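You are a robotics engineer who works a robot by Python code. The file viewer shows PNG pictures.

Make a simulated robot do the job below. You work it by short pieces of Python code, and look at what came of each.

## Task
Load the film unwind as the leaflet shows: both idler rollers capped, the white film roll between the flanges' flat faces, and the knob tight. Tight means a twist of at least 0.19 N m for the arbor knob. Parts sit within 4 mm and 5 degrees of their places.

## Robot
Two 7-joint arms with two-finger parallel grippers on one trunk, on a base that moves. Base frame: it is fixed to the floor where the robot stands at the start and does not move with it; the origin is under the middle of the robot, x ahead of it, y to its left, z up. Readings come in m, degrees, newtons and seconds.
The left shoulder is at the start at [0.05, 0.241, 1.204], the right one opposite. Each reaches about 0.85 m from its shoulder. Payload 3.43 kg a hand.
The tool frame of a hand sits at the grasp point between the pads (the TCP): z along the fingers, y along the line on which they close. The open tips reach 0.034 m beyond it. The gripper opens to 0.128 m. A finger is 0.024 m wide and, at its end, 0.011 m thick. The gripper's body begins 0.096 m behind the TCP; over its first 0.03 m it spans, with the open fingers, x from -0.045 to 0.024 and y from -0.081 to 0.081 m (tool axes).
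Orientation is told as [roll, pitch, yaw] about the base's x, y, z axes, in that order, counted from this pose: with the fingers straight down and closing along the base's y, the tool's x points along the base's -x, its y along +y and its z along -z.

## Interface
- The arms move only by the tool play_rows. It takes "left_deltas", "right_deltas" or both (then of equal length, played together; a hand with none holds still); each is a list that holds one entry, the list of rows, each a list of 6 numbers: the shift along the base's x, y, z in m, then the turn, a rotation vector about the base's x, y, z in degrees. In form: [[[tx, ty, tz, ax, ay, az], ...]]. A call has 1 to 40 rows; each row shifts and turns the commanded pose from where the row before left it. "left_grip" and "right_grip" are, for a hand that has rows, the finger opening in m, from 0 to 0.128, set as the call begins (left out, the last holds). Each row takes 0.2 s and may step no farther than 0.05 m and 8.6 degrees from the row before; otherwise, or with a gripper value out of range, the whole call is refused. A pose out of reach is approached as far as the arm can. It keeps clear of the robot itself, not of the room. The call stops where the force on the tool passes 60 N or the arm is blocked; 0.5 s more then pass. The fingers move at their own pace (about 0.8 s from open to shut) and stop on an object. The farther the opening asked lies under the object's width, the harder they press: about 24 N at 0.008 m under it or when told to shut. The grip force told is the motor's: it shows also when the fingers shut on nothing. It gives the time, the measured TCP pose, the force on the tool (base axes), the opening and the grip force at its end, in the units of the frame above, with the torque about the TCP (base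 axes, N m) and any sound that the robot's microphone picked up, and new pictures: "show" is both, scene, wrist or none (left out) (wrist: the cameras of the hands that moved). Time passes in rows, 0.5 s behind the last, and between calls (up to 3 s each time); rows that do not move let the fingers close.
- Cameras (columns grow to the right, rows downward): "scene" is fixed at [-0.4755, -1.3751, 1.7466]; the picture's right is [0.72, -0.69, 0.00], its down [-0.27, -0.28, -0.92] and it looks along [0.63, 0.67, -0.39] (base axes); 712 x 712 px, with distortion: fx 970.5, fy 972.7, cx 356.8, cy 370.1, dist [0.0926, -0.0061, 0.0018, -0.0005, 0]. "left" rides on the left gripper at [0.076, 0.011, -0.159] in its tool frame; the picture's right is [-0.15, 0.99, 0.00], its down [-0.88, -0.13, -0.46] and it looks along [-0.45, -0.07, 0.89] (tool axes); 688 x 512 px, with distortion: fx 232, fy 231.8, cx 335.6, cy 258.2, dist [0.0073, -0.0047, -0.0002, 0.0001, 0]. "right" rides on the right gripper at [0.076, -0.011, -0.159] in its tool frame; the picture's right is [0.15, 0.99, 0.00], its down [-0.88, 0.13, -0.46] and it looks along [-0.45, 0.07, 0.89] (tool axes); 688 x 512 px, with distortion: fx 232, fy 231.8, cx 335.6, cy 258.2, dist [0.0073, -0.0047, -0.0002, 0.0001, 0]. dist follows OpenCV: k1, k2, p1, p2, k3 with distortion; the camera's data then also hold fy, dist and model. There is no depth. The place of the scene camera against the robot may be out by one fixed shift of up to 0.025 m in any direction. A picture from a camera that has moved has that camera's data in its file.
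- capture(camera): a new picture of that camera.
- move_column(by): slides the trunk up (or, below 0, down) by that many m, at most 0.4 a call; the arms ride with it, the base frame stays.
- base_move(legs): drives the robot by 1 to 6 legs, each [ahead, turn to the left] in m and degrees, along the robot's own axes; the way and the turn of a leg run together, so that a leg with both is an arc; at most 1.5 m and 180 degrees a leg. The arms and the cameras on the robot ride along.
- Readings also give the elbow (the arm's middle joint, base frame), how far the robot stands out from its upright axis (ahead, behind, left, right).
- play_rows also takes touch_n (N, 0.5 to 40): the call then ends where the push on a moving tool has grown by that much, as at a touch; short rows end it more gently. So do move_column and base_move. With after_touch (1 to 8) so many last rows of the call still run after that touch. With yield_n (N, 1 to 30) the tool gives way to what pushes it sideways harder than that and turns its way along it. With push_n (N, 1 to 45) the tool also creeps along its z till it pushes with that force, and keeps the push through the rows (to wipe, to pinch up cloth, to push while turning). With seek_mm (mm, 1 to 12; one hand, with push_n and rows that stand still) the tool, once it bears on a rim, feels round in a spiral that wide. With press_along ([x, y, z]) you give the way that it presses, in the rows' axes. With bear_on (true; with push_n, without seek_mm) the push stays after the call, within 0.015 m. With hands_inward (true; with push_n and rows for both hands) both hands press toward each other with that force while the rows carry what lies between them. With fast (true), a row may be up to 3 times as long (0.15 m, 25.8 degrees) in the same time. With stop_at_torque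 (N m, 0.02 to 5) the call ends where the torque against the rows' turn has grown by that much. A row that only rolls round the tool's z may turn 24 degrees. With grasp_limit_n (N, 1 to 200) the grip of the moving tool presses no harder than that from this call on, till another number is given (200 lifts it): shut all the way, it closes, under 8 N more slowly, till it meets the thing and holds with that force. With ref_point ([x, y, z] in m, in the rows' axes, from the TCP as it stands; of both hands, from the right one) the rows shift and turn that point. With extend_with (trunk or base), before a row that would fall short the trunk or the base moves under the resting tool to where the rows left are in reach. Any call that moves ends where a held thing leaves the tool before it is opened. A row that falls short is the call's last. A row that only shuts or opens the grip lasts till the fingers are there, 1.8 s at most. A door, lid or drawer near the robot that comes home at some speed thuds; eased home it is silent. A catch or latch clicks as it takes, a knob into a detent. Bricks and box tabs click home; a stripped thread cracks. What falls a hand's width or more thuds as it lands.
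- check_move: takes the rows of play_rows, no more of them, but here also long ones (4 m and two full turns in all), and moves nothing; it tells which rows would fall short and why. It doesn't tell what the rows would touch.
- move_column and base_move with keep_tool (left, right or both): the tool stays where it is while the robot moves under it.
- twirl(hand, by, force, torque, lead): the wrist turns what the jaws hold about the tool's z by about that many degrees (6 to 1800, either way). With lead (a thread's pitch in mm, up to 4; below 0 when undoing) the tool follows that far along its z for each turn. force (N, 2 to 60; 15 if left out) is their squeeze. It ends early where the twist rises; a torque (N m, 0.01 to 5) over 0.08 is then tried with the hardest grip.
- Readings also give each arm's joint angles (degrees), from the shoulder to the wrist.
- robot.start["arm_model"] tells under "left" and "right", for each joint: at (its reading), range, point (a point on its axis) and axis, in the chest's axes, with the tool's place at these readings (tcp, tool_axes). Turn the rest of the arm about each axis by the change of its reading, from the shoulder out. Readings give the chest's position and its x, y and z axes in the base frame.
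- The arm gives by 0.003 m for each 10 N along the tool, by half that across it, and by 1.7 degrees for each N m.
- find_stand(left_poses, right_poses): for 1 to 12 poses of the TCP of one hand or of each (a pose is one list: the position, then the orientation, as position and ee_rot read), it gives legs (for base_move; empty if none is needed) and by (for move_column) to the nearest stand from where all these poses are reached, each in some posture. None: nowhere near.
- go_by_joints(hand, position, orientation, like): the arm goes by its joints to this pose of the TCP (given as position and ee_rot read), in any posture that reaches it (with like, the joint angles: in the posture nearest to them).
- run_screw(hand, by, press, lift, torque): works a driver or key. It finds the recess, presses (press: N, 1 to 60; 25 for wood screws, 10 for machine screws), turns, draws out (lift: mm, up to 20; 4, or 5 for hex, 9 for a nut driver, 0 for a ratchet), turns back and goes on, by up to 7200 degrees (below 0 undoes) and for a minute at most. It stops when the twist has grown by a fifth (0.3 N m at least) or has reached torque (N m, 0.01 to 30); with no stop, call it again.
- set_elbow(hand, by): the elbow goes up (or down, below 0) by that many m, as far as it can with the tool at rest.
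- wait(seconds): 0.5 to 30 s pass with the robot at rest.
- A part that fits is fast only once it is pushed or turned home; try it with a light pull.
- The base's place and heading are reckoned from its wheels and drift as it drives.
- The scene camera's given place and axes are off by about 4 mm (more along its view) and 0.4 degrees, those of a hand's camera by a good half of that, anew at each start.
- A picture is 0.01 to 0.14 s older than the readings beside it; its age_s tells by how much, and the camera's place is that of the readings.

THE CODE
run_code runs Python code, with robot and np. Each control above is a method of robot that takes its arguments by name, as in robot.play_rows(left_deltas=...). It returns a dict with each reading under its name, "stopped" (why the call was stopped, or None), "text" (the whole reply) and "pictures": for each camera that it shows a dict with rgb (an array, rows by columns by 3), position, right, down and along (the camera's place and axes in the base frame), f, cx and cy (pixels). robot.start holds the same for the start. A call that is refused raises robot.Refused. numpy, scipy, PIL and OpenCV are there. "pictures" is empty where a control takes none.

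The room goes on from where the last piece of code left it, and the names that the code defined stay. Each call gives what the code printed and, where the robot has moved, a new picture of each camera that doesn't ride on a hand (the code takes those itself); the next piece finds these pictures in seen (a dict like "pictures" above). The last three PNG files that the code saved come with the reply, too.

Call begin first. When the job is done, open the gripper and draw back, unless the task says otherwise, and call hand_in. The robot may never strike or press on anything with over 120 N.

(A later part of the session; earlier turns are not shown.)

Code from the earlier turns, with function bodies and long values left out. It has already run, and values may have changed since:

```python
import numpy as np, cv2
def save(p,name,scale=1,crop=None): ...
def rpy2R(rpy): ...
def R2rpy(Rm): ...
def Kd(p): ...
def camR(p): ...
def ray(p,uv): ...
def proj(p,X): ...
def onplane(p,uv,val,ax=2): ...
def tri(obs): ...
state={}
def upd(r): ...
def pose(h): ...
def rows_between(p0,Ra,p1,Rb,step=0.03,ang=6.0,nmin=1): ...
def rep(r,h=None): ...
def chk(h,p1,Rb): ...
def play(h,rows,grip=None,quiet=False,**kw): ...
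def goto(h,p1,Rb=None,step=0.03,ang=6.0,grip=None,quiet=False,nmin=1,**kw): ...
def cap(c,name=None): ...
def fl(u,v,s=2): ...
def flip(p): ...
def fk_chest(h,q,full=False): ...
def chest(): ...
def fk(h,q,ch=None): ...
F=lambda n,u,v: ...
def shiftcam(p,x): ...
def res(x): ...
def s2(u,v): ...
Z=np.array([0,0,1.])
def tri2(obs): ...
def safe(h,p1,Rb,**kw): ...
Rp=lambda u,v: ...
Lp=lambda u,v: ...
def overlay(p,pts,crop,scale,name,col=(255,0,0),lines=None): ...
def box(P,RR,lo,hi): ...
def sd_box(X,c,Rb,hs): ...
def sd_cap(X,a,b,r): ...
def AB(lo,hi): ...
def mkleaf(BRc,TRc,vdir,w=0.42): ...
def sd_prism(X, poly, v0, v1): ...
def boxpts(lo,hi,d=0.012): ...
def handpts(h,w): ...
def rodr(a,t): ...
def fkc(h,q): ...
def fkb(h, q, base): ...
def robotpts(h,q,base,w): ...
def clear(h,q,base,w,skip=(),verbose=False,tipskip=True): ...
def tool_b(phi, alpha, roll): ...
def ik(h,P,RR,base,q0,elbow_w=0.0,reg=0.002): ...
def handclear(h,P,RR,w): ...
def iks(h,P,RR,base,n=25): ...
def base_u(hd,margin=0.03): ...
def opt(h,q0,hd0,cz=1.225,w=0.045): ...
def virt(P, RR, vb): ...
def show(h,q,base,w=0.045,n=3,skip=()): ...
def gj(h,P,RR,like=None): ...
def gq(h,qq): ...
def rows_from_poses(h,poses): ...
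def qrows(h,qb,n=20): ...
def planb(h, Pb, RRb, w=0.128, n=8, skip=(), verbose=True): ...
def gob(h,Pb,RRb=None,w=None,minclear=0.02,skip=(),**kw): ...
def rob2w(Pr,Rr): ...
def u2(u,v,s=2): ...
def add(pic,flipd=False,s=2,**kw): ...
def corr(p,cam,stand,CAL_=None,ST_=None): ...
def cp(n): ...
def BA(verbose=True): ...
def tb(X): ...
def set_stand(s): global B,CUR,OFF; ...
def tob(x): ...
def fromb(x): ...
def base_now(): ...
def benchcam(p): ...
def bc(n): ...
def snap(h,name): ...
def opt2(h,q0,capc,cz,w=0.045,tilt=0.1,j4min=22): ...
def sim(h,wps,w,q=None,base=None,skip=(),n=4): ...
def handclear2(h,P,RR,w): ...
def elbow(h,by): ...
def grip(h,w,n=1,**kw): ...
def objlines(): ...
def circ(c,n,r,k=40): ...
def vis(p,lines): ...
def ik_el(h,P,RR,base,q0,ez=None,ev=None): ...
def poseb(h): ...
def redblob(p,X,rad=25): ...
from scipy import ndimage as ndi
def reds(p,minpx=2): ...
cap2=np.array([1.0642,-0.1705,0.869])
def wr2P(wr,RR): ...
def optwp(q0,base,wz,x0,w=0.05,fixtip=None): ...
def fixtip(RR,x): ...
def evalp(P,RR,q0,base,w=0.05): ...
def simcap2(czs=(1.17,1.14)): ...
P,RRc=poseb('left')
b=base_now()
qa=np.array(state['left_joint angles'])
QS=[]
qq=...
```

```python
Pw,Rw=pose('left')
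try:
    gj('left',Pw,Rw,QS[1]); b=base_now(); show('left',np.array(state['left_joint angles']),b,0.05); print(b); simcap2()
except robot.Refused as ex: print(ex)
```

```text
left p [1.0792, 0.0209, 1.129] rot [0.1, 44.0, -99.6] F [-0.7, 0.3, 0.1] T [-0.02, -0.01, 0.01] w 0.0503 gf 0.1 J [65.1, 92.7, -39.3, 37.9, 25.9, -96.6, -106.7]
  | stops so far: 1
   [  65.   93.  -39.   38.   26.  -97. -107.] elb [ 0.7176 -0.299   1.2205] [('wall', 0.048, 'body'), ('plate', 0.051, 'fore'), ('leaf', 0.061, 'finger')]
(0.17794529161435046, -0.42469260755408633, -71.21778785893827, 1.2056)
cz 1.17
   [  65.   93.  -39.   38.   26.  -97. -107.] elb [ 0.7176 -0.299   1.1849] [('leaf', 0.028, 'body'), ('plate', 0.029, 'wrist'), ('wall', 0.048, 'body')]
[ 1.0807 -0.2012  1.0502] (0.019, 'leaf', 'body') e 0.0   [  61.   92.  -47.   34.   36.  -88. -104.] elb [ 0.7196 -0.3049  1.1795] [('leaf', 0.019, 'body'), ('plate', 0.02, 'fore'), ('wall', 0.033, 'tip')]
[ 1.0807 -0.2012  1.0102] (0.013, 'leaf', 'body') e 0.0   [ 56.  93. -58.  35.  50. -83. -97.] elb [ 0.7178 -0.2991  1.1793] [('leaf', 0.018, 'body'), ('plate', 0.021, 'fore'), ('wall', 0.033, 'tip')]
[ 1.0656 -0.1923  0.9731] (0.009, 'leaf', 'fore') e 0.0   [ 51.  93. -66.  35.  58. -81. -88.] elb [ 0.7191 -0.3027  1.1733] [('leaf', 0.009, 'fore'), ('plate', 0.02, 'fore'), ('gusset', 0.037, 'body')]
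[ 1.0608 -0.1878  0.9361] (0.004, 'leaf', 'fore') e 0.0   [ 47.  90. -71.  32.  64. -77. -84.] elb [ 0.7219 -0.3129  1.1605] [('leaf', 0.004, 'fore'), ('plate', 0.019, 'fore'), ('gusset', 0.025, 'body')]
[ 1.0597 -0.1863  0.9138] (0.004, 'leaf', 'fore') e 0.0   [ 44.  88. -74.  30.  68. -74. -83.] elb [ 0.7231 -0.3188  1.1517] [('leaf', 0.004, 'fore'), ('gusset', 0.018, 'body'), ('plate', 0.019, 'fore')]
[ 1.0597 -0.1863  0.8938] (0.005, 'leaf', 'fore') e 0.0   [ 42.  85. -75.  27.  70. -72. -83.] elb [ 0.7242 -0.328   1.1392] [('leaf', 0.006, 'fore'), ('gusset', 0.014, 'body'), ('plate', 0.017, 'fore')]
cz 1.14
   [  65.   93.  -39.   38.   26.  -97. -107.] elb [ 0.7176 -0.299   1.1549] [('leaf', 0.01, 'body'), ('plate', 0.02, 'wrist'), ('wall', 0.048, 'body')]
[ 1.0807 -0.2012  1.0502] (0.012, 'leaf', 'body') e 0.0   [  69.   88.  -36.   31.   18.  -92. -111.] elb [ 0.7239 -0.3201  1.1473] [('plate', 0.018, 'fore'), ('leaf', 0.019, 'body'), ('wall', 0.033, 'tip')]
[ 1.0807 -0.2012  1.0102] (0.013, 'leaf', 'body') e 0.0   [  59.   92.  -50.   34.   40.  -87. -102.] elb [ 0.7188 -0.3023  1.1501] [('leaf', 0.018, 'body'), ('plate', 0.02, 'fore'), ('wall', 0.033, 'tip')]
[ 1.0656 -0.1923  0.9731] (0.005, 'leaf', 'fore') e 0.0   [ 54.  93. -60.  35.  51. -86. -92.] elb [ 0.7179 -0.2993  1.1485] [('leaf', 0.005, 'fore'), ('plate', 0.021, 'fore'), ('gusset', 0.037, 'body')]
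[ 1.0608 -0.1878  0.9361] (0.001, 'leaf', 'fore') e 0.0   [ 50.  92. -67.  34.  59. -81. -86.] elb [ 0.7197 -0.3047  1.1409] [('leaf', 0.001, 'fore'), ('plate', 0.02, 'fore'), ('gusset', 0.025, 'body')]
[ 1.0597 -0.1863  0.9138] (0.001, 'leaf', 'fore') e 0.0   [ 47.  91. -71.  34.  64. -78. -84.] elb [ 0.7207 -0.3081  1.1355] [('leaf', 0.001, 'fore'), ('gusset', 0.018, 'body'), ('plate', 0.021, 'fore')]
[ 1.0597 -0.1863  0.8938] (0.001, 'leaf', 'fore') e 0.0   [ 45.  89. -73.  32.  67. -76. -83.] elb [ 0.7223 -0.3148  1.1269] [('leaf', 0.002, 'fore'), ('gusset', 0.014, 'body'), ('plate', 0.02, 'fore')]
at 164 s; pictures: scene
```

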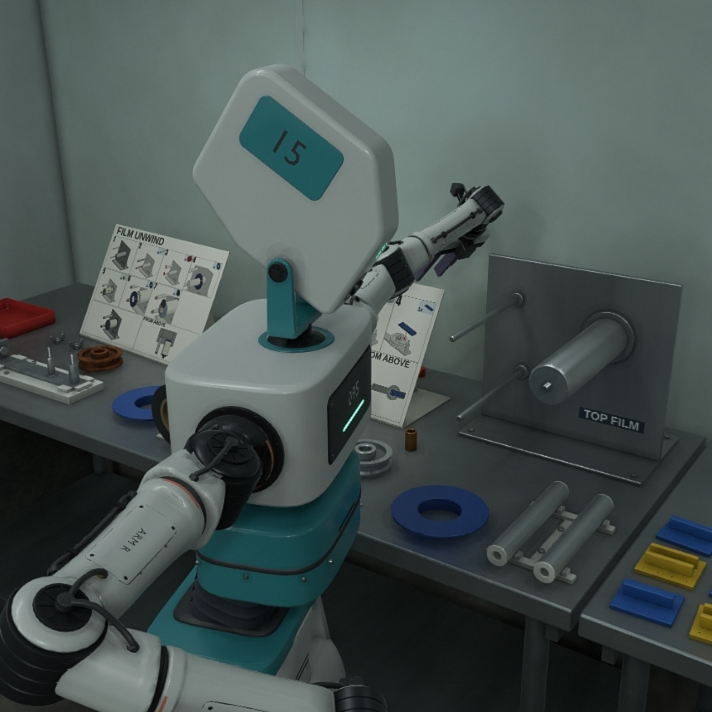

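```python
RR=tool_b(69,44,0)
gob('left',wr2P([1.0,-0.41,1.345],RR),RR,minclear=0.025)
elbow('left',-0.06)
print(base_now())
```

```text
plan: worst (0.046, 'plate', 'fore', 0.5) err 0.0 0.0   [  88.   80.  -33.   34.   -5. -104. -115.] elb [ 0.7308 -0.3609  1.2204] [('plate', 0.048, 'box'), ('wall', 0.052, 'body'), ('pinU', 0.063, 'elbow')]
left p [1.0866, -0.0346, 1.1739] rot [0.1, 43.6, -99.0] F [0.1, 0.2, -0.7] T [0.0, 0.06, -0.07] w 0.0503 gf 0.1 J [82.9, 80.1, -28.6, 35.5, -4.0, -104.3, -114.2]
  | left joints allow a turn about the tool's z of: [60.0, -300.0] | stops so far: 1
   [  83.   80.  -29.   36.   -4. -104. -114.] elb [ 0.7309 -0.3569  1.2223] [('plate', 0.049, 'box'), ('wall', 0.051, 'body'), ('pinU', 0.067, 'elbow')]
left p [1.0864, -0.0344, 1.1742] rot [0.1, 43.6, -99.0] F [-0.5, 0.8, 0.0] T [0.01, -0.03, -0.01] w 0.0503 gf 0.1 J [85.2, 79.0, -27.5, 34.4, -7.6, -104.0, -115.6]
  | left hand out of reach, approached as far as the arm can: row 1 | stops so far: 1
   [  85.   79.  -28.   34.   -8. -104. -116.] elb [ 0.7304 -0.3622  1.2203] [('plate', 0.049, 'box'), ('wall', 0.052, 'body'), ('pinU', 0.062, 'elbow')]
(0.17724445622808135, -0.4241368830167902, -71.21778785893827, 1.2083)
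at 166 s; pictures: scene
```

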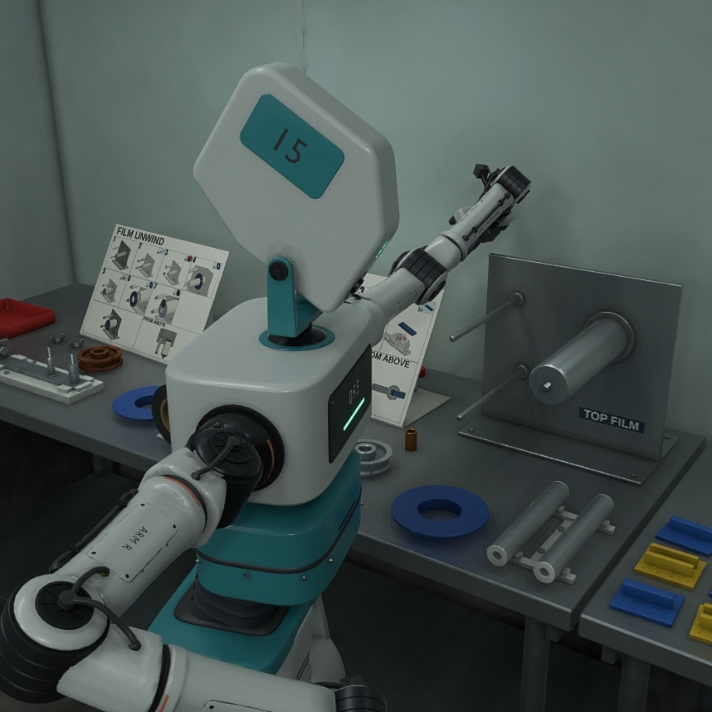

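```python
b=base_now()
for cz in (1.208,1.18):
    b2=(b[0],b[1],b[2],cz); print('cz',cz)
    q=np.array(state['left_joint angles']); show('left',q,b2,0.05)
    wps=[(wr2P([1.014,v,wz],tool_b(phi,al,0)),tool_b(phi,al,0)) for v,wz,phi,al in ((-0.36,1.27,66,44),(-0.351,1.22,66,44),(-0.351,1.18,66,44),(-0.351,1.14,72,45),(-0.352,1.10,74,46))]
    RG=tool_b(74,46.5,0); PG=fixtip(RG,None); wps+=[(PG+[0,0,0.02],RG),(PG,RG)]
    q=sim('left',wps,0.05,q,b2,n=3)
print('turned base')
for hd,cz in ((-80,1.17),(-85,1.17)):
    b2=(b[0],b[1],hd,cz); q=np.array([70,100,-60,34,30,-96,-100.]); q,e,a=ik('left',*wps[0],b2,q); q=sim('left',wps,0.05,q,b2,n=3)
```

```text
cz 1.208
   [  85.   79.  -28.   34.   -8. -104. -116.] elb [ 0.7304 -0.3622  1.22  ] [('plate', 0.049, 'box'), ('wall', 0.052, 'body'), ('pinU', 0.062, 'elbow')]
[ 1.0807 -0.2102  1.1002] (0.027, 'plate', 'fore') e 0.0   [  58.   89.  -35.   33.   27.  -91. -107.] elb [ 0.7221 -0.3152  1.2136] [('plate', 0.027, 'fore'), ('wall', 0.033, 'tip'), ('leaf', 0.042, 'body')]
[ 1.0807 -0.2012  1.0502] (0.019, 'leaf', 'body') e 0.0   [ 49.  93. -52.  35.  50. -83. -98.] elb [ 0.7177 -0.3002  1.2185] [('leaf', 0.019, 'body'), ('plate', 0.021, 'fore'), ('wall', 0.033, 'tip')]
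[ 1.0807 -0.2012  1.0102] (0.013, 'leaf', 'body') e 0.0   [ 45.  92. -60.  34.  59. -77. -93.] elb [ 0.7188 -0.3035  1.212 ] [('leaf', 0.018, 'body'), ('plate', 0.02, 'fore'), ('wall', 0.033, 'tip')]
[ 1.0656 -0.1923  0.9731] (0.014, 'leaf', 'fore') e 0.0   [ 41.  90. -64.  32.  64. -76. -86.] elb [ 0.7214 -0.3131  1.198 ] [('leaf', 0.014, 'fore'), ('plate', 0.019, 'fore'), ('gusset', 0.037, 'body')]
[ 1.0608 -0.1888  0.9361] (0.008, 'leaf', 'fore') e 0.0   [ 38.  84. -66.  26.  66. -73. -84.] elb [ 0.7236 -0.3292  1.1747] [('leaf', 0.009, 'fore'), ('plate', 0.015, 'fore'), ('gusset', 0.026, 'body')]
[ 1.0596 -0.1865  0.9136] (0.01, 'leaf', 'fore') e 0.0   [ 36.  81. -67.  21.  67. -71. -84.] elb [ 0.7234 -0.3396  1.1583] [('leaf', 0.011, 'fore'), ('plate', 0.014, 'fore'), ('gusset', 0.018, 'body')]
[ 1.0596 -0.1865  0.8936] (0.007, 'plate', 'fore') e 0.0001   [ 40.  74. -67.   9.  65. -67. -89.] elb [ 0.7218 -0.3695  1.132 ] [('plate', 0.007, 'fore'), ('gusset', 0.014, 'body'), ('leaf', 0.02, 'fore')]
cz 1.18
   [  85.   79.  -28.   34.   -8. -104. -116.] elb [ 0.7304 -0.3622  1.192 ] [('plate', 0.028, 'fore'), ('pinU', 0.047, 'elbow'), ('wall', 0.052, 'body')]
[ 1.0807 -0.2102  1.1002] (0.016, 'plate', 'fore') e 0.0   [  72.   84.  -26.   29.    6.  -93. -115.] elb [ 0.7267 -0.3353  1.185 ] [('plate', 0.018, 'fore'), ('wall', 0.033, 'tip'), ('leaf', 0.042, 'body')]
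[ 1.0807 -0.2012  1.0502] (0.018, 'plate', 'fore') e 0.0   [  53.   92.  -44.   34.   40.  -87. -102.] elb [ 0.7186 -0.3033  1.1905] [('leaf', 0.019, 'body'), ('plate', 0.02, 'fore'), ('wall', 0.033, 'tip')]
[ 1.0807 -0.2012  1.0102] (0.013, 'leaf', 'body') e 0.0   [ 48.  93. -55.  35.  53. -81. -96.] elb [ 0.7178 -0.3004  1.1892] [('leaf', 0.018, 'body'), ('plate', 0.021, 'fore'), ('wall', 0.033, 'tip')]
[ 1.0656 -0.1923  0.9731] (0.01, 'leaf', 'fore') e 0.0   [ 44.  92. -62.  34.  60. -80. -88.] elb [ 0.7195 -0.3058  1.1806] [('leaf', 0.01, 'fore'), ('plate', 0.02, 'fore'), ('gusset', 0.037, 'body')]
[ 1.0608 -0.1888  0.9361] (0.005, 'leaf', 'fore') e 0.0   [ 40.  88. -65.  30.  64. -77. -84.] elb [ 0.7223 -0.3173  1.164 ] [('leaf', 0.006, 'fore'), ('plate', 0.017, 'fore'), ('gusset', 0.026, 'body')]
[ 1.0596 -0.1865  0.9136] (0.006, 'leaf', 'fore') e 0.0   [ 37.  86. -67.  28.  67. -74. -83.] elb [ 0.723  -0.3236  1.1528] [('leaf', 0.006, 'fore'), ('plate', 0.017, 'fore'), ('gusset', 0.018, 'body')]
[ 1.0596 -0.1865  0.8936] (0.007, 'leaf', 'fore') e 0.0   [ 36.  83. -67.  24.  67. -72. -83.] elb [ 0.7235 -0.3341  1.1377] [('leaf', 0.009, 'fore'), ('gusset', 0.014, 'body'), ('plate', 0.015, 'fore')]
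turned base
[ 1.0807 -0.2102  1.1002] (0.018, 'plate', 'fore') e 0.0   [  63.  100.  -39.   26.   29.  -88. -113.] elb [ 0.7212 -0.3493  1.2024] [('plate', 0.018, 'fore'), ('wall', 0.033, 'tip'), ('leaf', 0.042, 'body')]
[ 1.0807 -0.2012  1.0502] (0.014, 'plate', 'fore') e 0.0   [  77.  103.  -70.   31.   43.  -84. -106.] elb [ 0.7158 -0.3284  1.1884] [('plate', 0.016, 'fore'), ('leaf', 0.019, 'body'), ('wall', 0.033, 'tip')]
[ 1.0807 -0.2012  1.0102] (0.013, 'leaf', 'body') e 0.0   [  83.  104.  -86.   33.   50.  -80. -101.] elb [ 0.7146 -0.3236  1.1784] [('plate', 0.017, 'fore'), ('leaf', 0.018, 'body'), ('wall', 0.033, 'tip')]
[ 1.0656 -0.1923  0.9731] (0.013, 'leaf', 'fore') e 0.0   [  87.  103. -100.   33.   56.  -79.  -92.] elb [ 0.7157 -0.3265  1.1692] [('leaf', 0.013, 'fore'), ('plate', 0.017, 'fore'), ('gusset', 0.037, 'body')]
[ 1.0608 -0.1888  0.9361] (0.01, 'leaf', 'fore') e 0.0   [  93.  101. -118.   30.   65.  -74.  -87.] elb [ 0.7194 -0.338   1.1585] [('leaf', 0.011, 'fore'), ('plate', 0.014, 'fore'), ('gusset', 0.026, 'body')]
[ 1.0596 -0.1865  0.9136] (0.012, 'leaf', 'fore') e 0.0   [  98.   99. -133.   28.   72.  -70.  -86.] elb [ 0.7214 -0.3457  1.1515] [('leaf', 0.013, 'fore'), ('plate', 0.013, 'fore'), ('gusset', 0.018, 'body')]
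[ 1.0596 -0.1865  0.8936] (0.011, 'plate', 'fore') e 0.0001   [ 129.  102. -147.   24.   56.  -72.  -88.] elb [ 0.7194 -0.3491  1.1246] [('plate', 0.012, 'fore'), ('leaf', 0.014, 'fore'), ('gusset', 0.014, 'body')]
[ 1.0807 -0.2102  1.1002] (0.014, 'plate', 'fore') e 0.0   [  64.  105.  -46.   20.   35.  -84. -115.] elb [ 0.7195 -0.3742  1.2113] [('plate', 0.014, 'fore'), ('wall', 0.033, 'tip'), ('leaf', 0.042, 'body')]
[ 1.0807 -0.2012  1.0502] (0.009, 'plate', 'fore') e 0.0   [  84.  108.  -71.   26.   38.  -82. -110.] elb [ 0.7154 -0.3526  1.1845] [('plate', 0.011, 'fore'), ('leaf', 0.019, 'body'), ('wall', 0.033, 'tip')]
[ 1.0807 -0.2012  1.0102] (0.012, 'plate', 'fore') e 0.0   [  94.  109.  -85.   29.   40.  -79. -106.] elb [ 0.7136 -0.3465  1.1668] [('plate', 0.013, 'fore'), ('leaf', 0.018, 'body'), ('wall', 0.033, 'tip')]
[ 1.0656 -0.1923  0.9731] (0.012, 'plate', 'fore') e 0.0   [102. 109. -98.  28.  41. -79. -98.] elb [ 0.7135 -0.3479  1.1511] [('plate', 0.012, 'fore'), ('leaf', 0.016, 'fore'), ('gusset', 0.037, 'body')]
[ 1.0608 -0.1888  0.9361] (0.009, 'plate', 'fore') e 0.0   [ 112.  108. -112.   24.   42.  -76.  -95.] elb [ 0.7153 -0.3577  1.1341] [('plate', 0.009, 'fore'), ('leaf', 0.016, 'fore'), ('gusset', 0.026, 'body')]
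[ 1.0596 -0.1865  0.9136] (0.008, 'plate', 'fore') e 0.0   [ 119.  108. -121.   22.   42.  -73.  -94.] elb [ 0.7156 -0.3639  1.1227] [('plate', 0.008, 'fore'), ('leaf', 0.018, 'fore'), ('gusset', 0.018, 'body')]
[ 1.0596 -0.1865  0.8936] (0.004, 'plate', 'fore') e 0.0   [ 132.  106. -131.   15.   40.  -70.  -95.] elb [ 0.7185 -0.3816  1.1117] [('plate', 0.004, 'fore'), ('gusset', 0.014, 'body'), ('pinU', 0.022, 'upper')]
at 166 s; pictures: none, as the robot has not moved
```

```python
RR=tool_b(67,44,0)
gob('left',wr2P([1.012,-0.358,1.29],RR),RR,minclear=0.02,quiet=True)
r=robot.move_column(by=float(1.19-base_now()[3]),touch_n=5); upd(r); print(base_now(),r['stopped'])
def stepw(u,v,wz,phi,al,mc=0.007):
    RR=tool_b(phi,al,0); r=gob('left',wr2P([u,v,wz],RR),RR,minclear=mc,touch_n=4,step=0.015,ang=3,quiet=True)
    P,Rr_=poseb('left'); print('    wrist',P-Rr_[:,2]*0.236,'chest',base_now()[3],'F',r['left_wrist_force'])
    if r['stopped']: raise RuntimeError('stopped')
stepw(1.015,-0.352,1.24,66,44); stepw(1.016,-0.351,1.21,66,44); stepw(1.016,-0.352,1.18,66,44)
p=snap('left','c2a')
overlay(p,None,(0,0,688,360),2,'l.png',lines=vis(p,objlines()+[circ(cap2+[0,0,0.009],Z,0.014)]))
```

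```text
plan: worst (0.036, 'plate', 'fore', 0.88) err 0.0 0.0   [  63.   88.  -28.   32.   16.  -94. -110.] elb [ 0.7235 -0.3209  1.2137] [('plate', 0.036, 'fore'), ('wall', 0.037, 'body'), ('leaf', 0.058, 'body')]
   [  64.   86.  -26.   31.   13.  -94. -111.] elb [ 0.7246 -0.3258  1.2122] [('plate', 0.035, 'fore'), ('wall', 0.036, 'body'), ('leaf', 0.058, 'body')]
(0.17799113663977184, -0.4239869885112282, -71.21778785893827, 1.1928) None
plan: worst (0.022, 'plate', 'fore', 1.0) err 0.0 0.0   [  47.   92.  -35.   33.   37.  -88. -103.] elb [ 0.7202 -0.3059  1.2033] [('plate', 0.022, 'fore'), ('leaf', 0.026, 'body'), ('wall', 0.032, 'tip')]
   [  46.   92.  -33.   33.   37.  -88. -104.] elb [ 0.7199 -0.3067  1.201 ] [('plate', 0.02, 'fore'), ('leaf', 0.026, 'body'), ('wall', 0.033, 'tip')]
    wrist [ 1.0132 -0.3532  1.239 ] chest 1.1901 F [0.4, -0.2, -0.9]
plan: worst (0.017, 'leaf', 'body', 1.0) err 0.0 0.0   [ 43.  93. -43.  33.  48. -83. -99.] elb [ 0.7191 -0.3041  1.2009] [('leaf', 0.017, 'body'), ('plate', 0.021, 'fore'), ('wall', 0.031, 'tip')]
   [  42.   92.  -40.   32.   45.  -84. -100.] elb [ 0.7202 -0.3073  1.1983] [('leaf', 0.019, 'body'), ('plate', 0.02, 'fore'), ('wall', 0.03, 'tip')]
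    wrist [ 1.0165 -0.3517  1.2113] chest 1.1901 F [0.2, 0.5, -0.6]
plan: worst (0.014, 'leaf', 'body', 0.38) err 0.0 0.0   [ 38.  93. -49.  34.  56. -79. -95.] elb [ 0.7196 -0.3049  1.1976] [('plate', 0.02, 'fore'), ('leaf', 0.02, 'body'), ('wall', 0.031, 'tip')]
   [ 38.  92. -48.  33.  55. -80. -96.] elb [ 0.7199 -0.3057  1.1971] [('leaf', 0.02, 'body'), ('plate', 0.021, 'fore'), ('wall', 0.031, 'tip')]
    wrist [ 1.0168 -0.3507  1.1806] chest 1.1901 F [0.6, -0.1, -0.4]
at 174 s; pictures: scene, l.png
```

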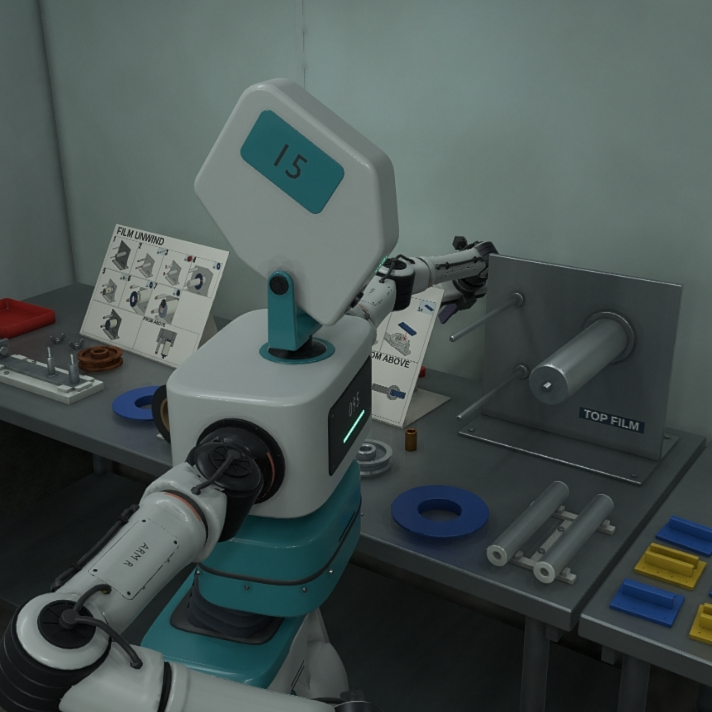

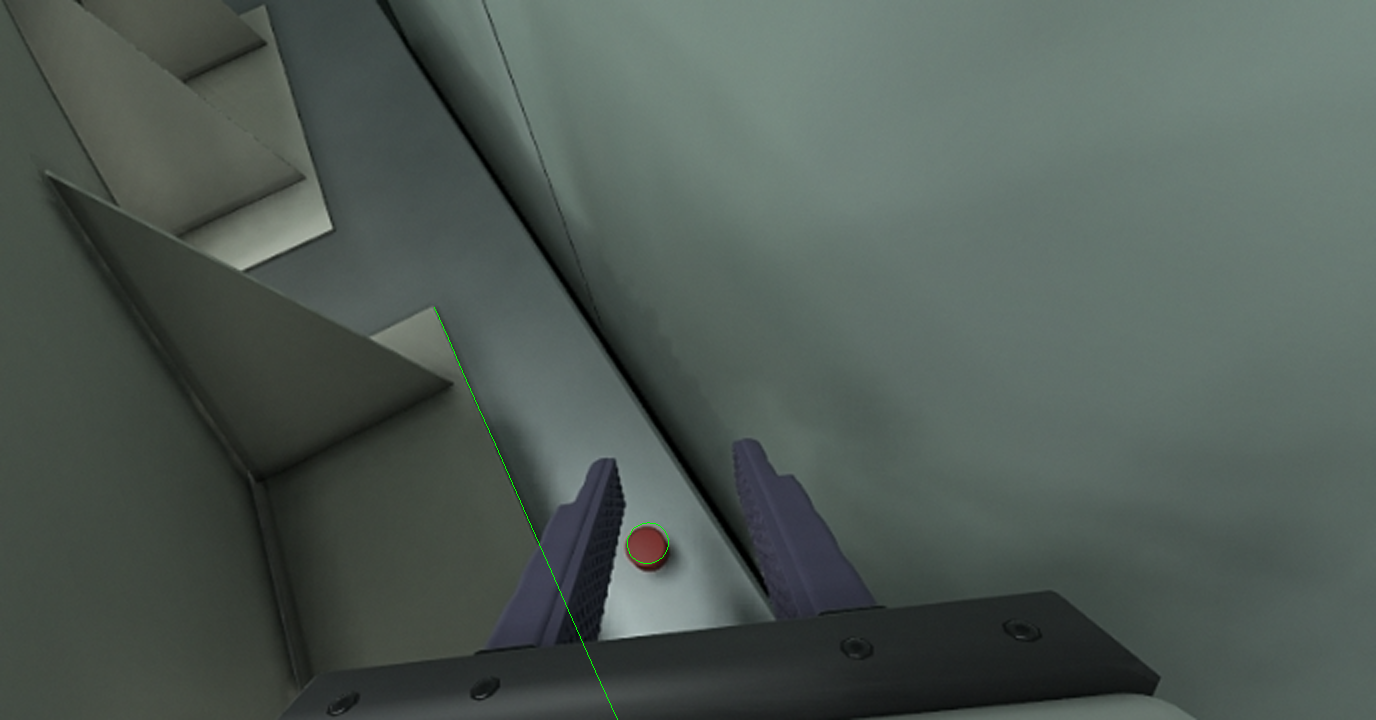

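```python
stepw(1.016,-0.354,1.15,70,45); stepw(1.016,-0.355,1.125,73,46); stepw(1.015,-0.355,1.10,74,47)
p=snap('left','c2b')
uv,n=redblob(p,cap2); print(onplane(p,uv,0.869))
overlay(p,None,(0,100,688,360),2,'l.png',lines=vis(p,objlines()+[circ(cap2+[0,0,0.009],Z,0.014),circ(cap2+[0,0,-0.01],Z,0.014)]))
```

```text
plan: worst (0.017, 'plate', 'fore', 1.0) err 0.0 0.0   [ 35.  91. -52.  33.  59. -79. -89.] elb [ 0.7212 -0.3097  1.1888] [('plate', 0.017, 'fore'), ('leaf', 0.018, 'fore'), ('wall', 0.037, 'body')]
   [ 35.  91. -52.  33.  59. -79. -89.] elb [ 0.7209 -0.3094  1.1893] [('plate', 0.017, 'fore'), ('leaf', 0.019, 'fore'), ('wall', 0.037, 'body')]
    wrist [ 1.0153 -0.3551  1.1502] chest 1.1902 F [-0.2, 0.4, -0.8]
plan: worst (0.01, 'leaf', 'fore', 1.0) err 0.0 0.0   [ 33.  89. -53.  31.  60. -78. -86.] elb [ 0.7225 -0.3161  1.1774] [('leaf', 0.01, 'fore'), ('plate', 0.015, 'fore'), ('gusset', 0.036, 'body')]
   [ 33.  88. -53.  30.  60. -78. -86.] elb [ 0.7226 -0.3167  1.1766] [('leaf', 0.01, 'fore'), ('plate', 0.016, 'fore'), ('gusset', 0.036, 'body')]
    wrist [ 1.0156 -0.3554  1.1244] chest 1.1902 F [0.2, -0.1, 0.8]
plan: worst (0.009, 'leaf', 'fore', 0.25) err 0.0 0.0   [ 31.  86. -54.  29.  61. -76. -84.] elb [ 0.7233 -0.3223  1.165 ] [('leaf', 0.009, 'fore'), ('plate', 0.014, 'fore'), ('gusset', 0.028, 'body')]
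   [ 32.  85. -53.  27.  59. -76. -85.] elb [ 0.7238 -0.3256  1.1618] [('leaf', 0.009, 'fore'), ('plate', 0.014, 'fore'), ('gusset', 0.029, 'body')]
    wrist [ 1.0172 -0.354   1.1007] chest 1.1901 F [-0.1, -0.4, -0.2]
[ 1.0612 -0.1702  0.869 ]
at 178 s; pictures: scene, l.png
```

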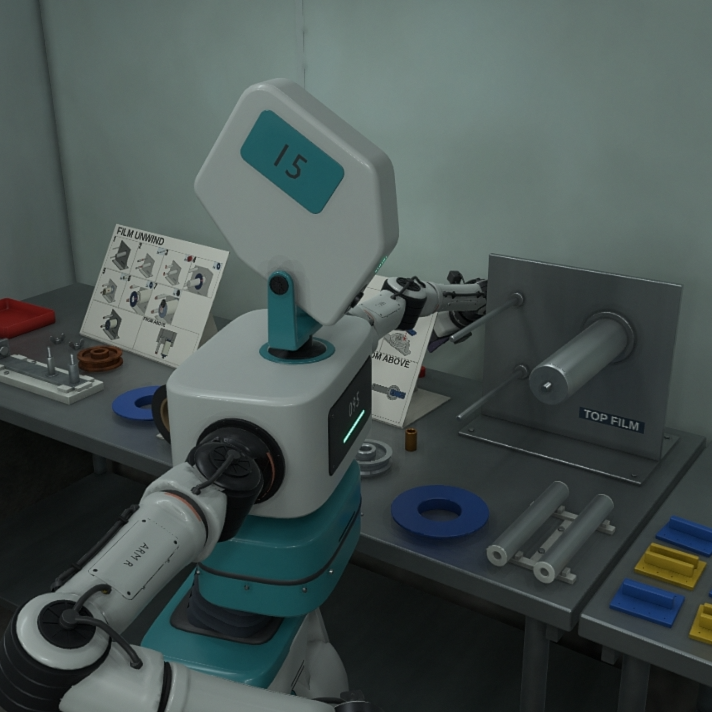

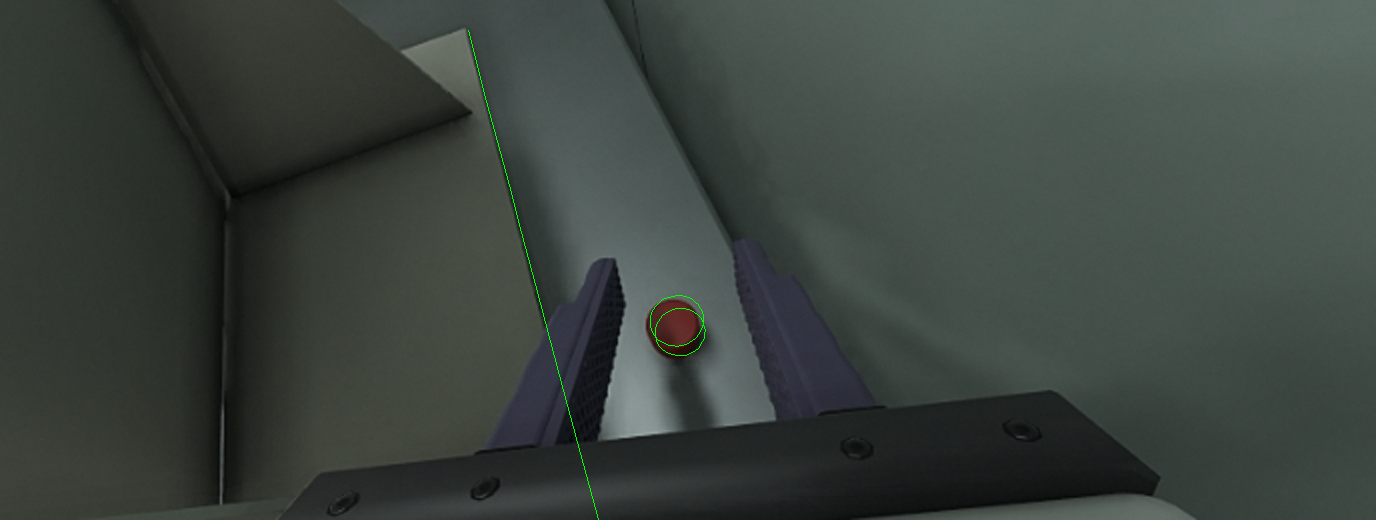

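```python
def capfit(p,c0,z0=0.859,z1=0.878,r=0.014,rad=30):
    im=p['rgb'].astype(float); m=((im[...,0]-im[...,1])>0.22*im[...,0])&(im[...,0]>18)
    uv=proj(p,[c0[0],c0[1],(z0+z1)/2])[0]; yy,xx=np.mgrid[:m.shape[0],:m.shape[1]]; m&=(np.hypot(xx-uv[0],yy-uv[1])<rad)
    m=ndi.binary_fill_holes(m); cen=np.array([xx[m].mean(),yy[m].mean()]); c=np.array(c0[:2],float)
    for i in range(4):
        pts=np.vstack([proj(p,circ([c[0],c[1],z],Z,r)) for z in (z0,z1)]).astype(np.float32)
        M=cv2.moments(cv2.convexHull(pts)); cm=np.array([M['m10'],M['m01']])/M['m00']
        c+= (onplane(p,cen,(z0+z1)/2)-onplane(p,cm,(z0+z1)/2))[:2]
    return c,m.sum(),M['m00']
for n in ('c2a','c2b','c1b','c1a'): print(n,capfit(bc(n),cap2))
c,_,_=capfit(bc('c2b'),cap2); cap2[:2]=c
RG=tool_b(74,46,0); PG=fixtip(RG,None); print(PG,PG-RG[:,2]*0.236)
gob('left',PG+[0,0,0.022],RG,minclear=0.006,touch_n=3,step=0.012,ang=3)
p=snap('left','c2c'); print(capfit(p,cap2),poseb('left')[0])
overlay(p,None,(230,170,460,330),5,'l.png',lines=vis(p,[circ(cap2+[0,0,0.009],Z,0.014),circ(cap2+[0,0,-0.01],Z,0.014)]))
```

```text
c2a (array([ 1.0619, -0.1714]), np.int64(365), 386.58595283003524)
c2b (array([ 1.0612, -0.1713]), np.int64(630), 652.1645077744033)
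c1b (array([ 1.0649, -0.1696]), np.int64(872), 873.1047548528004)
c1a (array([ 1.0637, -0.1731]), np.int64(379), 381.4216237680521)
[ 1.0567 -0.1871  0.8938] [ 1.0099 -0.3503  1.0577]
plan: worst (0.005, 'leaf', 'fore', 1.0) err 0.0 0.0   [ 26.  86. -56.  30.  67. -73. -81.] elb [ 0.7224 -0.3197  1.1621] [('leaf', 0.005, 'fore'), ('gusset', 0.017, 'body'), ('plate', 0.018, 'fore')]
Traceback (most recent call last):
  File "code79", line 14, in <module>
    gob('left',PG+[0,0,0.022],RG,minclear=0.006,touch_n=3,step=0.012,ang=3)
    ~~~^^^^^^^^^^^^^^^^^^^^^^^^^^^^^^^^^^^^^^^^^^^^^^^^^^^^^^^^^^^^^^^^^^^^
  File "code34", line 16, in gob
    if c<minclear or e>0.003: raise RuntimeError('plan')
                              ^^^^^^^^^^^^^^^^^^^^^^^^^^
RuntimeError: plan
at 178 s; pictures: none, as the robot has not moved
```

```python
RG=tool_b(75,47.5,0); PG=fixtip(RG,None); print(PG,PG-RG[:,2]*0.236)
gob('left',PG+[0,0,0.022],RG,minclear=0.006,touch_n=3,step=0.012,ang=3)
p=snap('left','c2c'); print(capfit(p,cap2),poseb('left')[0])
overlay(p,None,(230,170,460,330),5,'l.png',lines=vis(p,[circ(cap2+[0,0,0.009],Z,0.014),circ(cap2+[0,0,-0.01],Z,0.014)]))
```

```text
[ 1.0568 -0.1878  0.8933] [ 1.0118 -0.3558  1.0528]
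plan: worst (0.009, 'leaf', 'fore', 0.12) err 0.0 0.0   [ 28.  84. -55.  28.  62. -75. -81.] elb [ 0.7231 -0.3266  1.1535] [('leaf', 0.011, 'fore'), ('plate', 0.013, 'fore'), ('gusset', 0.019, 'body')]
left p [1.0701, 0.0292, 0.915] rot [0.4, 47.6, -92.9] F [-0.4, -0.4, 0.3] T [0.0, 0.04, 0.01] w 0.0503 gf 0.0 J [26.2, 85.4, -55.4, 29.6, 64.2, -74.5, -79.7]
  | left joints allow a turn about the tool's z of: [90.0, -250.0] | stops so far: 1
   [ 26.  85. -55.  30.  64. -74. -80.] elb [ 0.7227 -0.3223  1.1581] [('leaf', 0.009, 'fore'), ('plate', 0.013, 'fore'), ('gusset', 0.018, 'body')]
(array([ 1.0615, -0.1704]), np.int64(788), 795.4355208443012) [ 1.0554 -0.1888  0.915 ]
at 180 s; pictures: scene, l.png
```

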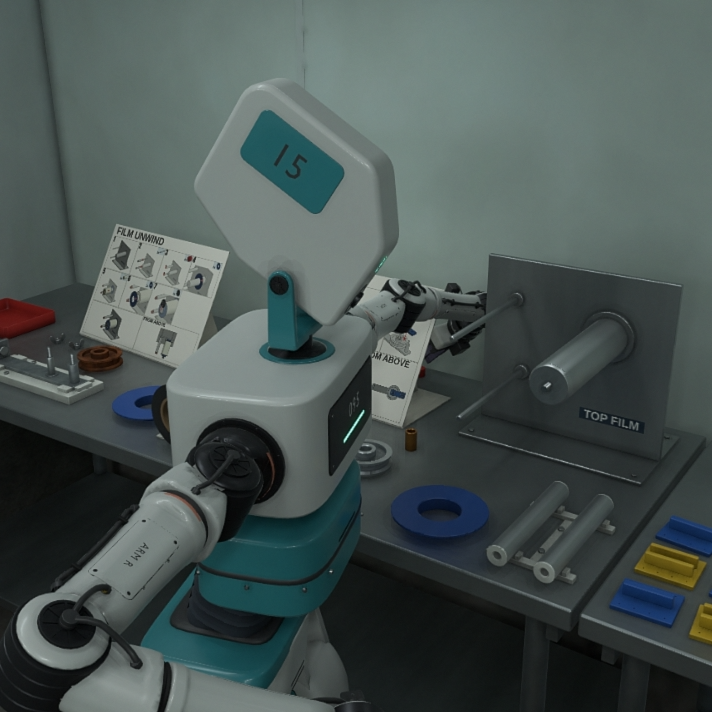

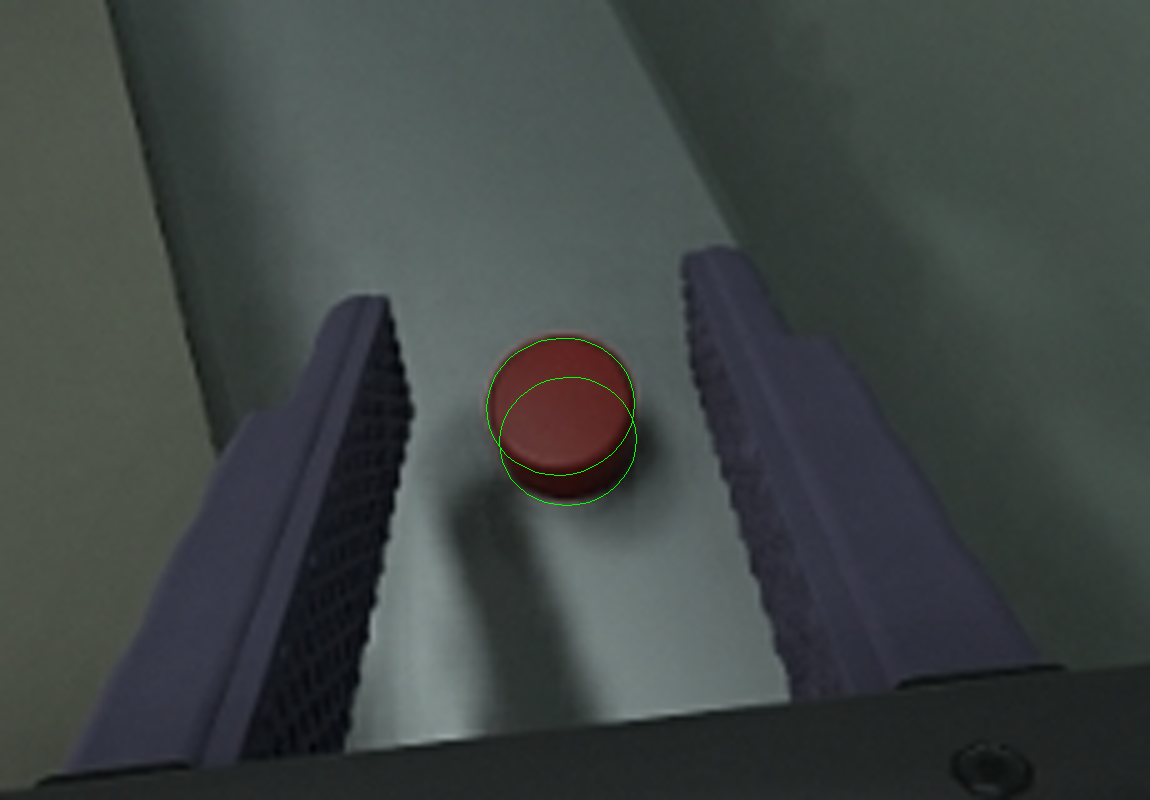

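```python
cap2[:2]=[1.0615,-0.1704]; PG=fixtip(RG,None)
gob('left',PG+[0,0,0.003],RG,minclear=0.006,touch_n=3,step=0.007,ang=3)
print(poseb('left')[0],PG)
r=play('left',[[0,0,-0.001,0,0,0]]*10,touch_n=2)
P,Rr_=poseb('left'); print(P,'lowest tip z',P[2]+Rr_[2,2]*0.034-abs(Rr_[2,0])*0.012); show('left',np.array(state['left_joint angles']),base_now(),0.05)
p=snap('left','c2d'); print(capfit(p,cap2))
overlay(p,None,(230,170,460,330),5,'l.png',lines=vis(p,[circ(cap2+[0,0,0.009],Z,0.014),circ(cap2+[0,0,-0.01],Z,0.014)]))
```

```text
plan: worst (0.01, 'leaf', 'fore', 0.12) err 0.0 0.0   [ 30.  80. -55.  22.  61. -73. -82.] elb [ 0.723  -0.3381  1.137 ] [('plate', 0.011, 'fore'), ('leaf', 0.013, 'fore'), ('gusset', 0.015, 'body')]
left p [1.0724, 0.0319, 0.8961] rot [-0.2, 47.8, -93.4] F [0.2, 0.2, -0.2] T [-0.01, 0.0, 0.0] w 0.0503 gf 0.0 J [30.3, 79.9, -54.8, 21.4, 59.5, -72.8, -82.9]
  | left joints allow a turn about the tool's z of: [90.0, -250.0] | stops so far: 1
   [ 30.  80. -55.  21.  60. -73. -83.] elb [ 0.7232 -0.3403  1.1352] [('plate', 0.01, 'fore'), ('leaf', 0.014, 'fore'), ('gusset', 0.016, 'body')]
[ 1.0582 -0.1866  0.8961] [ 1.0571 -0.1869  0.8933]
left p [1.0718, 0.0318, 0.8919] rot [-0.1, 47.8, -93.3] F [-0.7, -0.2, 0.5] T [-0.02, -0.02, -0.02] w 0.0503 gf 0.1 J [30.9, 78.9, -54.7, 19.8, 58.8, -72.2, -83.4]
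STOPPED stopped in row 8 (left hand): the force on the tool changed by as much as was asked; the commanded pose now lies on the row's line, as far along as the tool got
  | left joints allow a turn about the tool's z of: [90.0, -250.0] | stops so far: 1 | stopped in row 8 (left hand): the force on the tool changed by as much as was asked; the commanded pose now lies on the row's line, as far along as the tool got
[ 1.0576 -0.1866  0.8919] lowest tip z 0.8601718795925932
   [ 31.  79. -55.  20.  59. -72. -83.] elb [ 0.7229 -0.3438  1.1311] [('plate', 0.01, 'fore'), ('gusset', 0.015, 'body'), ('leaf', 0.015, 'fore')]
(array([ 1.064 , -0.1709]), np.int64(967), 993.9756220467389)
at 183 s; pictures: scene, l.png
```

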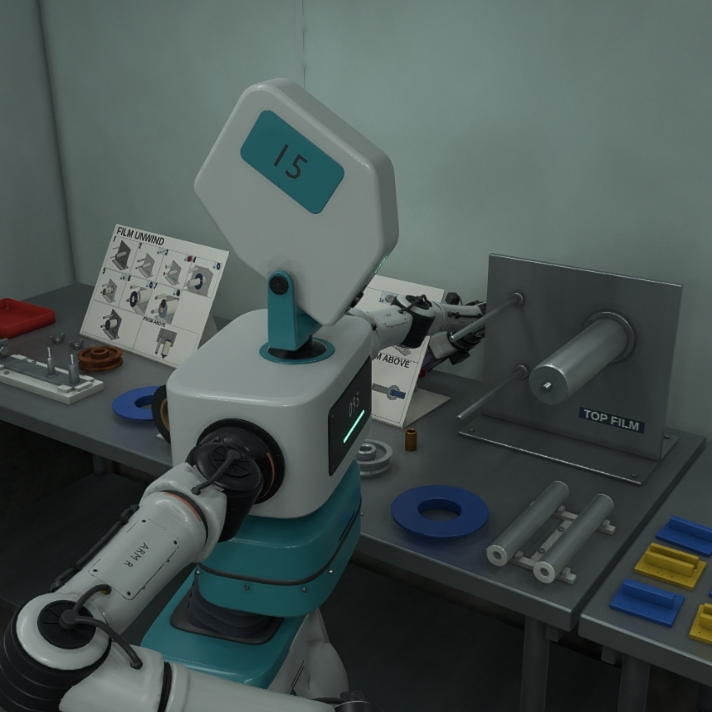

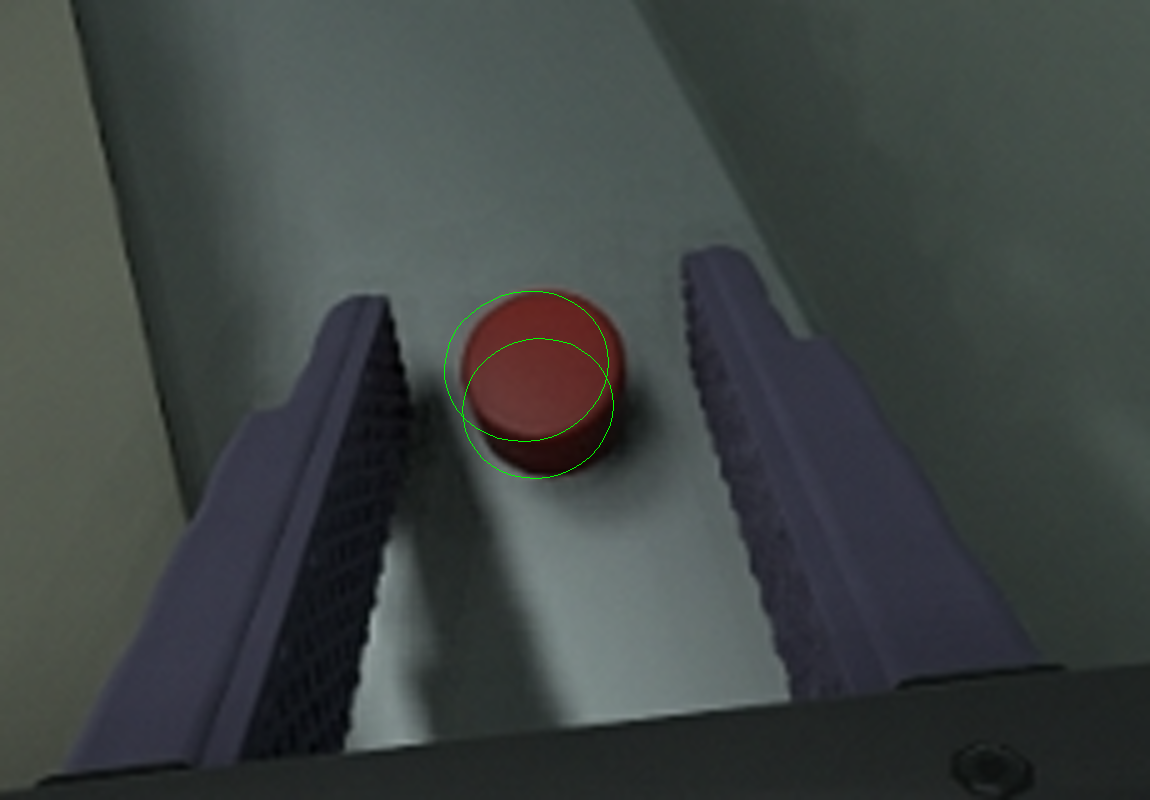

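```python
play('left',[[0,0,0.0007,0,0,0]],quiet=True)
grip('left',0.0,n=1,grasp_limit_n=12)
def capimg(h='left',uv0=(339,246),rad=30):
    p=cap(h); im=p['rgb'].astype(float); m=((im[...,0]-im[...,1])>0.22*im[...,0])&(im[...,0]>18)
    yy,xx=np.mgrid[:m.shape[0],:m.shape[1]]; m&=(np.hypot(xx-uv0[0],yy-uv0[1])<rad); m=ndi.binary_fill_holes(m)
    if m.sum()==0: return p,None
    return p,(round(float(xx[m].mean()),2),round(float(yy[m].mean()),2),int(m.sum()))
p,c=capimg(); print(c); ims=[p['rgb'][205:285,295:385]]
play('left',[[0,0,0.002,0,0,0]]*2)
for i in range(4):
    p,c=capimg(); print(c,state['left_gripper_width'],state['left_grip_force']); ims.append(p['rgb'][205:285,295:385])
    r=robot.wait(seconds=6); upd(r)
p,c=capimg(); print(c,state['left_gripper_width'],state['left_grip_force']); ims.append(p['rgb'][205:285,295:385])
save(np.vstack([np.hstack(ims[:3]),np.hstack(ims[3:])]),'l.png',5)
```

```text
left p [1.0719, 0.0317, 0.8918] rot [-0.1, 47.8, -93.3] F [0.3, -0.2, 0.9] T [0.01, 0.01, 0.01] w 0.027 gf 12.1 J [30.8, 78.9, -54.7, 19.9, 58.9, -72.2, -83.3]
  | left joints allow a turn about the tool's z of: [90.0, -250.0] | stops so far: 1
(338.84, 245.57, 970)
left p [1.0712, 0.0317, 0.8965] rot [0.0, 47.8, -93.3] F [0.1, -0.2, 0.7] T [0.0, -0.01, 0.02] w 0.027 gf 12.4 J [30.3, 79.8, -54.6, 21.1, 59.3, -72.6, -83.0]
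  | left joints allow a turn about the tool's z of: [90.0, -250.0] | stops so far: 1
(338.79, 245.69, 974) 0.027 12.4
(338.97, 245.84, 992) 0.027 11.3
(338.89, 245.52, 958) 0.027 12.0
(338.94, 245.84, 994) 0.027 11.8
(338.91, 245.72, 980) 0.027 12.2
at 210 s; pictures: scene, l.png
```

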